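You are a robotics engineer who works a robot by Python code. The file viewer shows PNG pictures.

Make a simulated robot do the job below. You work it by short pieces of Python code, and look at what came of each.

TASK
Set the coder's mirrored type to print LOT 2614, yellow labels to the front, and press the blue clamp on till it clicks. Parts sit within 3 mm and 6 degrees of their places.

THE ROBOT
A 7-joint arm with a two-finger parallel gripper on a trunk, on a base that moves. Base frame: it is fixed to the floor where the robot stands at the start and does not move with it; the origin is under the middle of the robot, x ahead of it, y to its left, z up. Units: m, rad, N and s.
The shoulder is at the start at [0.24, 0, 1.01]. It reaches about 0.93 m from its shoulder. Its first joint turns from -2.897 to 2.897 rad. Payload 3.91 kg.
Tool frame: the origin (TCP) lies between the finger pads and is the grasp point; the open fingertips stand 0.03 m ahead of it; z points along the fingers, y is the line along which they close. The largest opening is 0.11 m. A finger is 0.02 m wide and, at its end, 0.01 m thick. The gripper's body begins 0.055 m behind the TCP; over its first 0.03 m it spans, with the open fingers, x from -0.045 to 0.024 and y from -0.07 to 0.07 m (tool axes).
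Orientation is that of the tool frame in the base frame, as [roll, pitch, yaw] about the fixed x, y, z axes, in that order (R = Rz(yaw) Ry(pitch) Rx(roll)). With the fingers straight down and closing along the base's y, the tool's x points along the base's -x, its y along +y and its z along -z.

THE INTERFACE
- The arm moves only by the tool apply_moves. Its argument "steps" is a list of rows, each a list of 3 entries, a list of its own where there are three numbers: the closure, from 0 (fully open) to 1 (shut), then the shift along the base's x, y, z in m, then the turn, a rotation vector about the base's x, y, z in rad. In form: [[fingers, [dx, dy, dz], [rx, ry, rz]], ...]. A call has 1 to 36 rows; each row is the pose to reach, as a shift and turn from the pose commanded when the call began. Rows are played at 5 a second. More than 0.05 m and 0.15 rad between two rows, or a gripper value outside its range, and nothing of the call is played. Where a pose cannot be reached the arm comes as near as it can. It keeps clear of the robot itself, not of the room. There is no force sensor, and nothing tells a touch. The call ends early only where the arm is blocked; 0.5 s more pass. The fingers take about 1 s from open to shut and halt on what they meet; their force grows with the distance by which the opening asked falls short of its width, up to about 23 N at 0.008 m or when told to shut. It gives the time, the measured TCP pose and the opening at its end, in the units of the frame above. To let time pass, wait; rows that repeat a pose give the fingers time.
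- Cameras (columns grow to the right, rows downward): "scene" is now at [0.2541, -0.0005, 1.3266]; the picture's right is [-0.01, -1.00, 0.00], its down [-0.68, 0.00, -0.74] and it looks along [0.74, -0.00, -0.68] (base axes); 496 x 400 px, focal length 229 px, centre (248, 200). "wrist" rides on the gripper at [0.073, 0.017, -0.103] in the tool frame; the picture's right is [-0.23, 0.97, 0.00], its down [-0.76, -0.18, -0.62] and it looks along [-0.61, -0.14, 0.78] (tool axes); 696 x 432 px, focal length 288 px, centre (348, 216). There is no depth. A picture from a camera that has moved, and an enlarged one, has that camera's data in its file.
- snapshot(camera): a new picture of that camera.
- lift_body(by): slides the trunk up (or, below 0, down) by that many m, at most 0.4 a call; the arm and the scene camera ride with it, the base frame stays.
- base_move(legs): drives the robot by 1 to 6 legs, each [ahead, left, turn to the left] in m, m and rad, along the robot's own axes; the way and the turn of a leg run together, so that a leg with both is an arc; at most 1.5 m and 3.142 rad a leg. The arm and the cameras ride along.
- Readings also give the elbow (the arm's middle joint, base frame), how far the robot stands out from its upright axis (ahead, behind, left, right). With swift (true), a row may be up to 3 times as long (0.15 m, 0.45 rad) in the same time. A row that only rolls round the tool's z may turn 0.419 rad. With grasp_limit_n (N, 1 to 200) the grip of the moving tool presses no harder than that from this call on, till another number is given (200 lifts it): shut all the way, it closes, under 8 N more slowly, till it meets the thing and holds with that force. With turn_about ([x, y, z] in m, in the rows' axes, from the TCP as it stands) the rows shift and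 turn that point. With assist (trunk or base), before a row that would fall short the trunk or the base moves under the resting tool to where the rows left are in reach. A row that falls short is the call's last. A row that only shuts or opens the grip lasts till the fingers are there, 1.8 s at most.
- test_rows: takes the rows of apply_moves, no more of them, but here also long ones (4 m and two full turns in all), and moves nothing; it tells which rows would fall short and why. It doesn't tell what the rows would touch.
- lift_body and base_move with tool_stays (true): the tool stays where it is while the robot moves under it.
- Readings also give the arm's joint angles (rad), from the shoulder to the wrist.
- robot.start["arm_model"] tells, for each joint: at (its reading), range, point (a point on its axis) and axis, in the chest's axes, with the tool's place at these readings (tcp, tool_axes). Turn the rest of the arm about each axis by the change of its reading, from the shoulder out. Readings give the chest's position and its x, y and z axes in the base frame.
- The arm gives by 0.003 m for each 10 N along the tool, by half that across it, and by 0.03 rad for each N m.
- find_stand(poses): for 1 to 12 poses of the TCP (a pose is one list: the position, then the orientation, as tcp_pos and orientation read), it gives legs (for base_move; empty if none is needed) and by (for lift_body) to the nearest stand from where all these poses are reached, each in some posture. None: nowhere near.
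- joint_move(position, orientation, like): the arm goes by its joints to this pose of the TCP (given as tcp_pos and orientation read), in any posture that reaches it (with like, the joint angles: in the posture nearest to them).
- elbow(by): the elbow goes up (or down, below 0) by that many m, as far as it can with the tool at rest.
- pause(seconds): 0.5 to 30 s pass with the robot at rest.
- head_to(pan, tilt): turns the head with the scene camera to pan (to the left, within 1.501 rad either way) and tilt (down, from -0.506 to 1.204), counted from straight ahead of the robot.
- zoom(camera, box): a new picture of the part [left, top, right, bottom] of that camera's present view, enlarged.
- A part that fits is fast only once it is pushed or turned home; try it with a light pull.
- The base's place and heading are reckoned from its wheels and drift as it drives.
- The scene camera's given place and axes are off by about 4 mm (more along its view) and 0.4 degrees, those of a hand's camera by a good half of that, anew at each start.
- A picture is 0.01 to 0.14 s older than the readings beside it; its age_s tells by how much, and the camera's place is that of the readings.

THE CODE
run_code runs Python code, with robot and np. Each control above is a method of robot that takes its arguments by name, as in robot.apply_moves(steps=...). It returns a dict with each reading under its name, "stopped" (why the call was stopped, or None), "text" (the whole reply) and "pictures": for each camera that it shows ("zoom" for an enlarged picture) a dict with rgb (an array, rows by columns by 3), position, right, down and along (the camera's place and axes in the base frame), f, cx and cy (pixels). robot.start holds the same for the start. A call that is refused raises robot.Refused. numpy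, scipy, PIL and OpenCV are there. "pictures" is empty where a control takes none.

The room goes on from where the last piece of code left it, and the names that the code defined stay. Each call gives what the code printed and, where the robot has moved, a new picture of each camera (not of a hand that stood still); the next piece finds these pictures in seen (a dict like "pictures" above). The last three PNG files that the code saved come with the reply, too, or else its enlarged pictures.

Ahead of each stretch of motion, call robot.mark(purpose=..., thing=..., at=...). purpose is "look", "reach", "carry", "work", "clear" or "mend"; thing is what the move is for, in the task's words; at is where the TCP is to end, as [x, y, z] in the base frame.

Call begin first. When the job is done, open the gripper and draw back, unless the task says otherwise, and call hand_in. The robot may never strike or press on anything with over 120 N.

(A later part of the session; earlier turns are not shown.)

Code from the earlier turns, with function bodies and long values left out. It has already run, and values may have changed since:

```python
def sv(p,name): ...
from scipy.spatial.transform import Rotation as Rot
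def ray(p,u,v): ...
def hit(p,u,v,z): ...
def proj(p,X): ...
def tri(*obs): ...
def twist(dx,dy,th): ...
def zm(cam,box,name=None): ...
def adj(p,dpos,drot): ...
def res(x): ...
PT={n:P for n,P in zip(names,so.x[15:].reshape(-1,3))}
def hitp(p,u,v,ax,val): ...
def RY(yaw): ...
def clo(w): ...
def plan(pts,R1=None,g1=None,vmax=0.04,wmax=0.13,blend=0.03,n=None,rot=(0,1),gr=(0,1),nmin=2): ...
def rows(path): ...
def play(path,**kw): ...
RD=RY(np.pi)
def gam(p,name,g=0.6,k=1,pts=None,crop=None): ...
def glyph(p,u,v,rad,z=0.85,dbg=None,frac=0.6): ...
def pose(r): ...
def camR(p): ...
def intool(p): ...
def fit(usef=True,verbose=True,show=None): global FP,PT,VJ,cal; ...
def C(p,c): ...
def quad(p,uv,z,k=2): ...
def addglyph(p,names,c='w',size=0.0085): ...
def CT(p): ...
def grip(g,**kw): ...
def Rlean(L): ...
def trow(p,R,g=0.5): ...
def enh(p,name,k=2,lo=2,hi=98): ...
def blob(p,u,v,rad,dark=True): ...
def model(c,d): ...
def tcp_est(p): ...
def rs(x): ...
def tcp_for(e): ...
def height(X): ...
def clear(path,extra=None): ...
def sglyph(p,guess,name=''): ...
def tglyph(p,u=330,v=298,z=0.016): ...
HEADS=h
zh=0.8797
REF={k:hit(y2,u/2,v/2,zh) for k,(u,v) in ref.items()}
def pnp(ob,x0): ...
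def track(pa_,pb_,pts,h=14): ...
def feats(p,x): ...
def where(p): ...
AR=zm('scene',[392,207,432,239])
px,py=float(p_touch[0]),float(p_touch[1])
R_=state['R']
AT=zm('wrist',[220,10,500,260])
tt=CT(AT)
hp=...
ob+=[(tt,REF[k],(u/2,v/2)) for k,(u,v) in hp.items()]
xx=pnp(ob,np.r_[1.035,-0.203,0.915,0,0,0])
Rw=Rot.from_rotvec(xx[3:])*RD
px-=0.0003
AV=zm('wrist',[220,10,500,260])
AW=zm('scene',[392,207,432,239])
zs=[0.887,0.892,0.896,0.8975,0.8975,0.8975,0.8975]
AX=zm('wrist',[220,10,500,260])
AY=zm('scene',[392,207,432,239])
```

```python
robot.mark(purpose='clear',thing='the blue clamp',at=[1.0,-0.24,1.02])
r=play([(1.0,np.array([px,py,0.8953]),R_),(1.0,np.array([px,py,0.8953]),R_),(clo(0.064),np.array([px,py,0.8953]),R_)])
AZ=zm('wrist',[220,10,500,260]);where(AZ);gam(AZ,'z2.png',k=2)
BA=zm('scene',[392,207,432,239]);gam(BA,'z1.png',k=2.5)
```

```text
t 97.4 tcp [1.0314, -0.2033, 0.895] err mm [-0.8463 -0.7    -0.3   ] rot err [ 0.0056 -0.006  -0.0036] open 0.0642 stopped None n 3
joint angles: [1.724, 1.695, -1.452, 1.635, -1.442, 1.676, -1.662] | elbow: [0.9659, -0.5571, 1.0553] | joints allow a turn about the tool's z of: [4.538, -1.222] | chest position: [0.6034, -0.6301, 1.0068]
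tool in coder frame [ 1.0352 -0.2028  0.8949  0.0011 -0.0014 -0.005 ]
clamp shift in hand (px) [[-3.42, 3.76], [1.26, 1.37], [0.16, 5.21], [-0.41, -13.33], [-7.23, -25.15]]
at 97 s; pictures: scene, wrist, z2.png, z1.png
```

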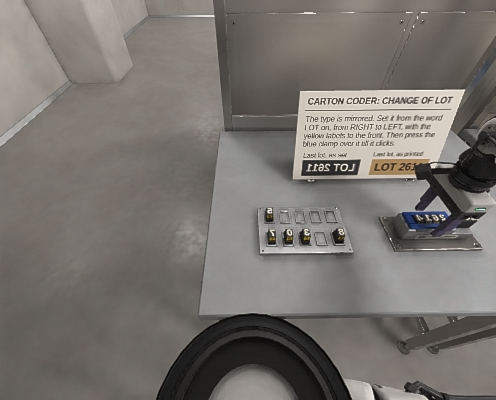

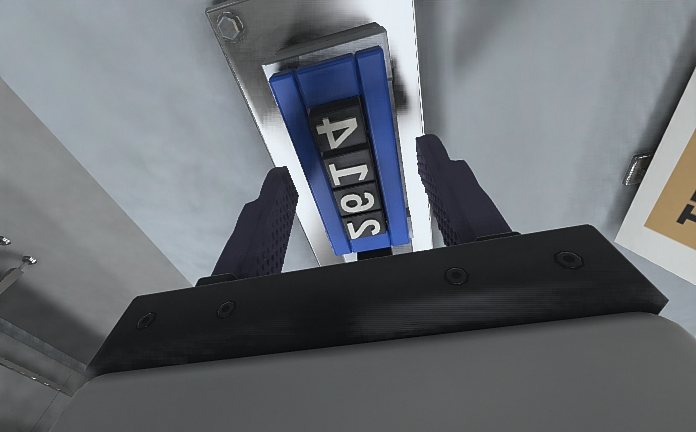

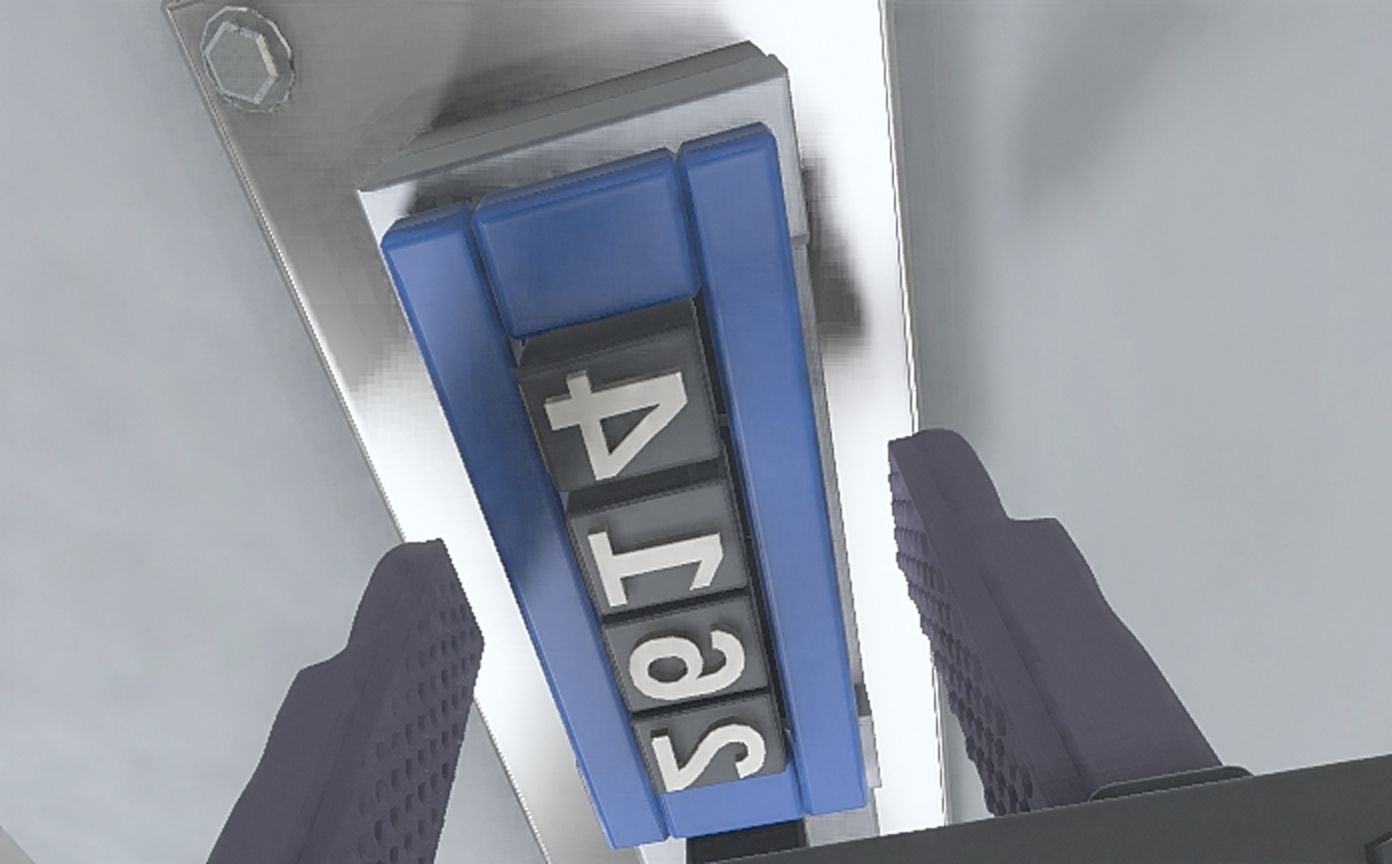

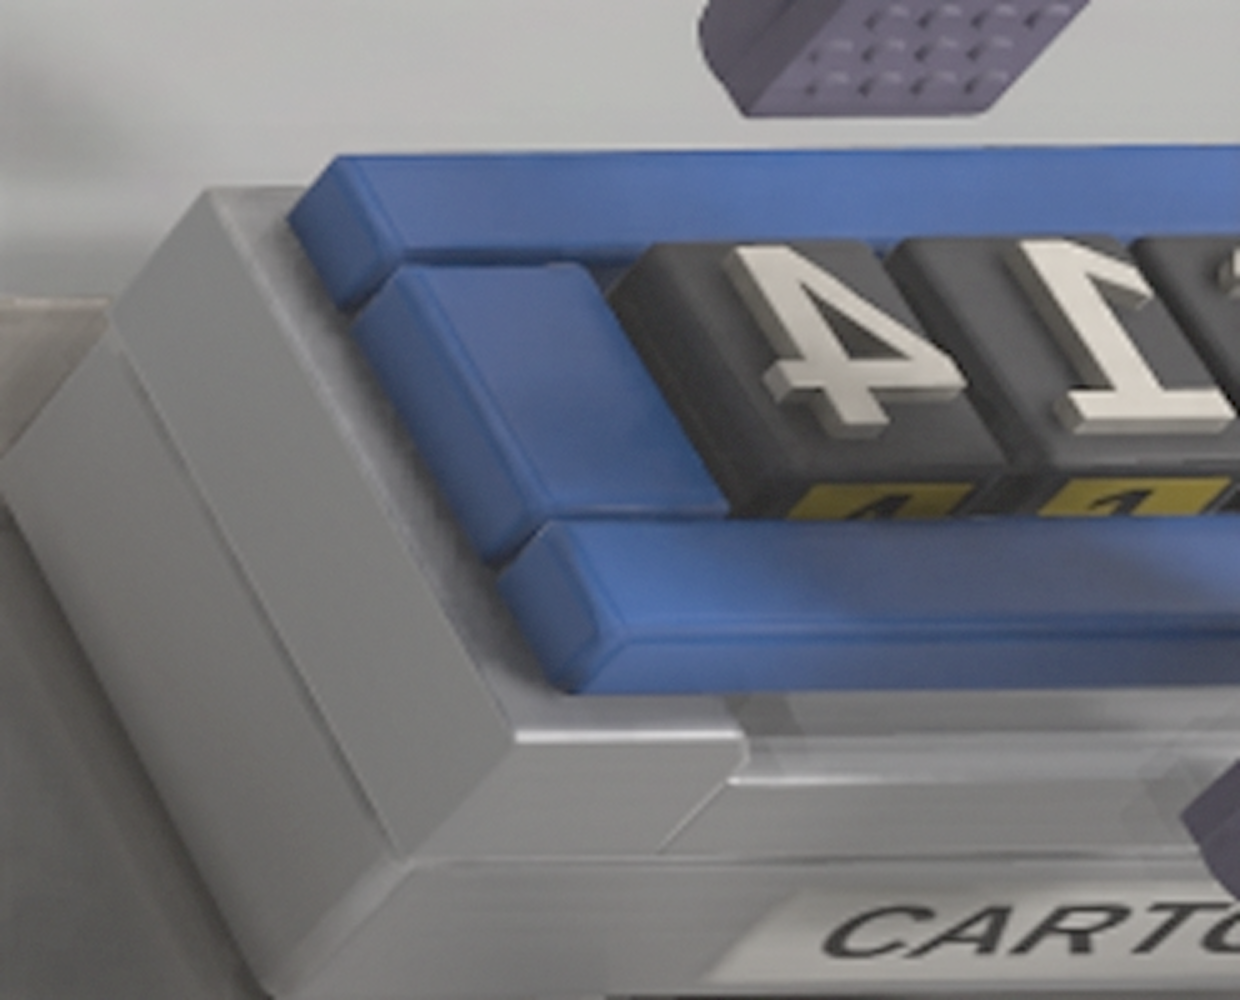

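```python
r=play(plan([[px,py,0.95],[1.0,-0.24,1.02]],g1=0.0,gr=(0.3,1),vmax=0.03,blend=0.03))
BB=zm('scene',[392,207,432,239]);gam(BB,'z1.png',k=2.5)
BC=zm('scene',[385,195,485,260]);gam(BC,'z2.png',k=2.5)
BD=zm('wrist',[290,40,510,190]);gam(BD,'z3.png',k=2)
for nm,p in [('released',BA),('first, unlatched',AR),('pressed',AW)]:
    P=np.array([(84,76),(206,296),(135,62),(228,276)],float)
    d=track(BB,p,P,h=25)-P;print(nm,'clamp vs block shift px',(d[2:].mean(0)-d[:2].mean(0)).round(2))
```

```text
t 99.3 tcp [0.9993, -0.2397, 1.0205] err mm [-0.7  0.3  0.5] rot err [ 0.0026 -0.001  -0.0016] open 0.1101 stopped None n 7
joint angles: [1.819, 1.894, -1.297, 1.677, -1.211, 1.791, -1.642] | elbow: [0.9386, -0.5867, 1.1326] | joints allow a turn about the tool's z of: [0.349, -1.396] | chest position: [0.6038, -0.6289, 1.0085]
released clamp vs block shift px [0.65 0.04]
first, unlatched clamp vs block shift px [ 3.57 -4.63]
pressed clamp vs block shift px [ 0.7  -0.35]
at 99 s; pictures: scene, wrist, z1.png, z2.png, z3.png
```

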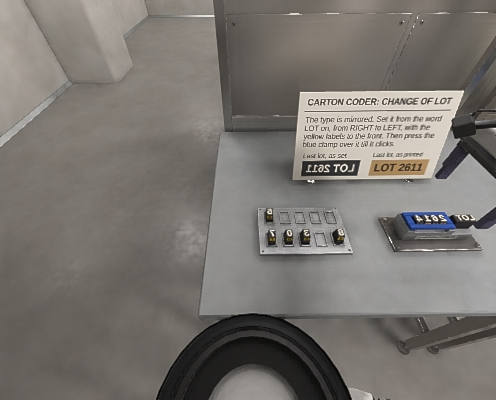

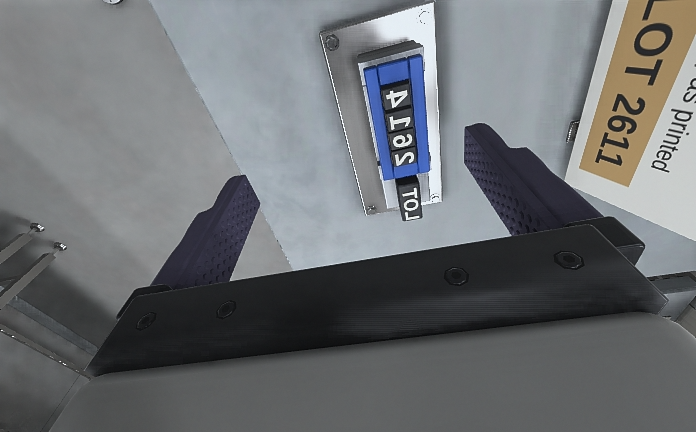

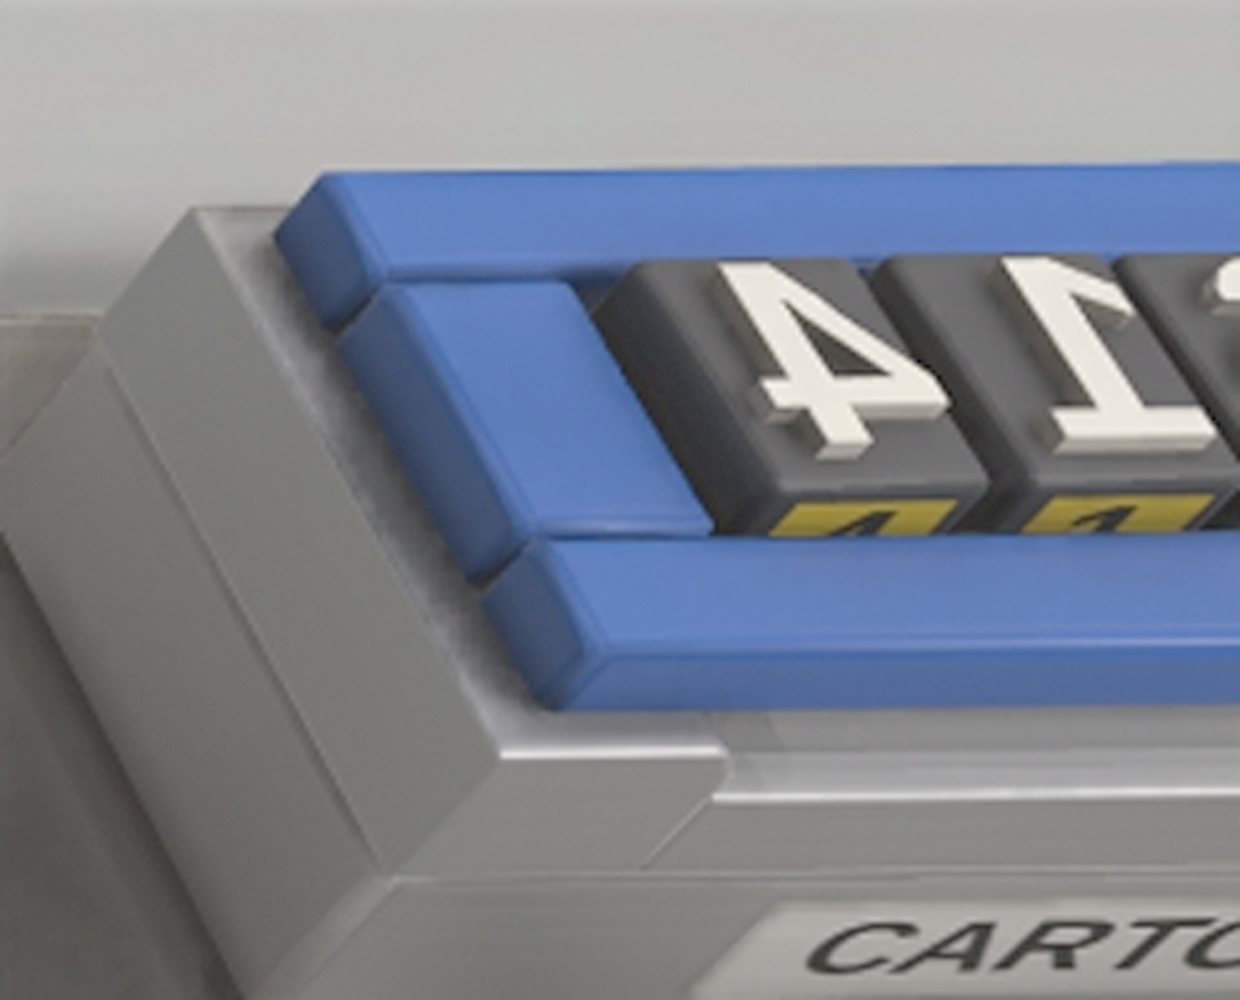

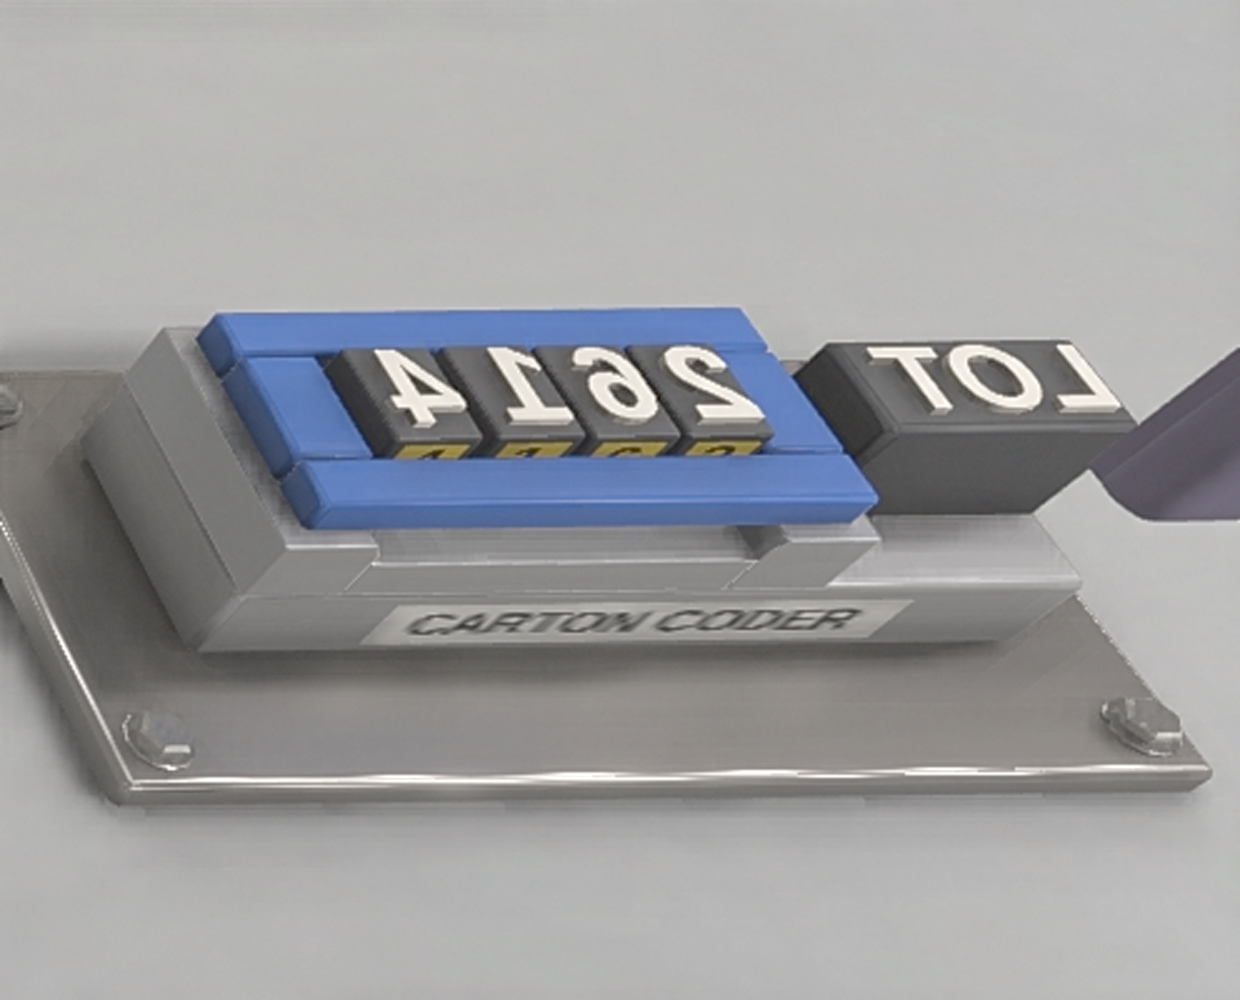

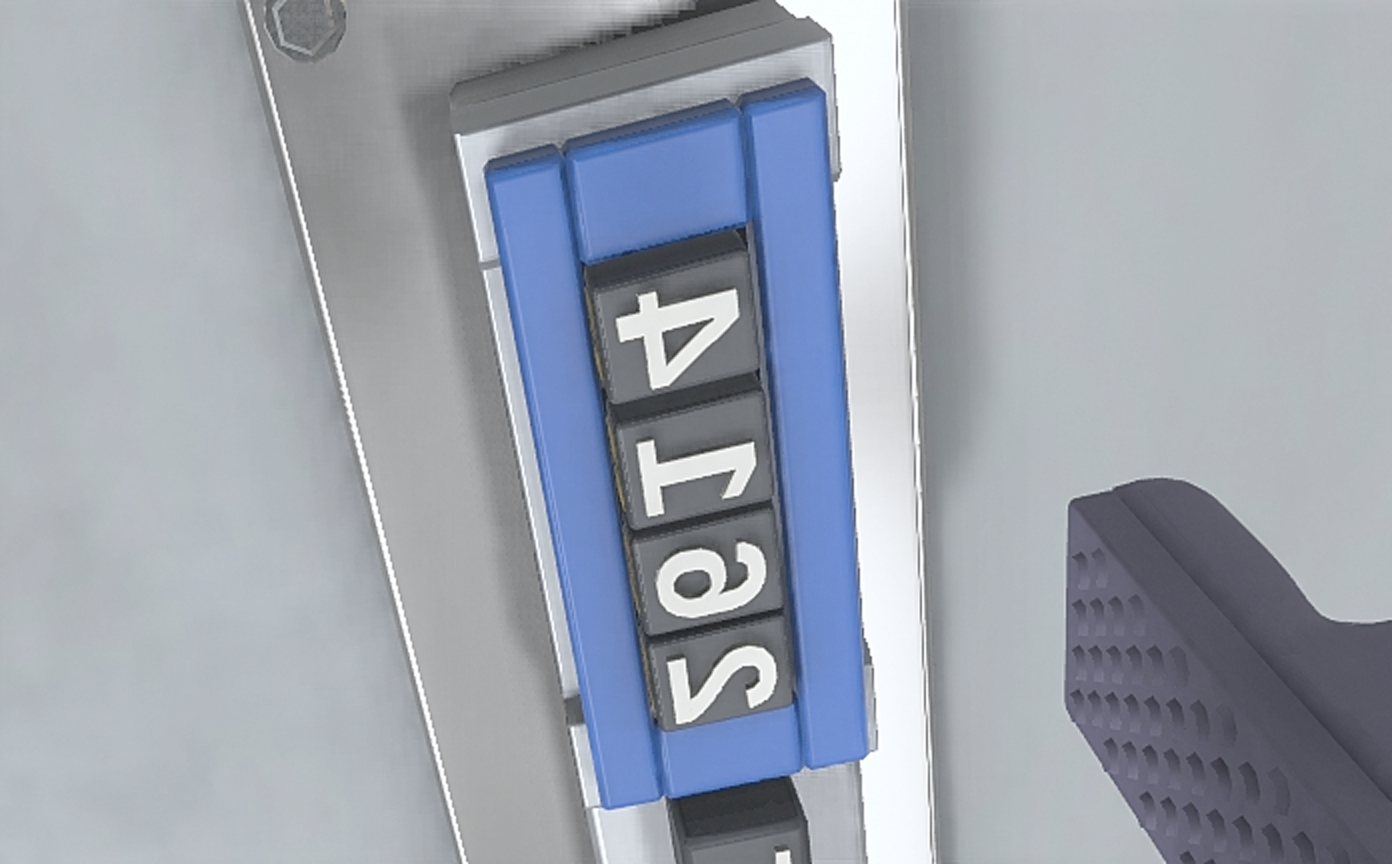

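Request:
hand_in()

```text
Handed in.
```

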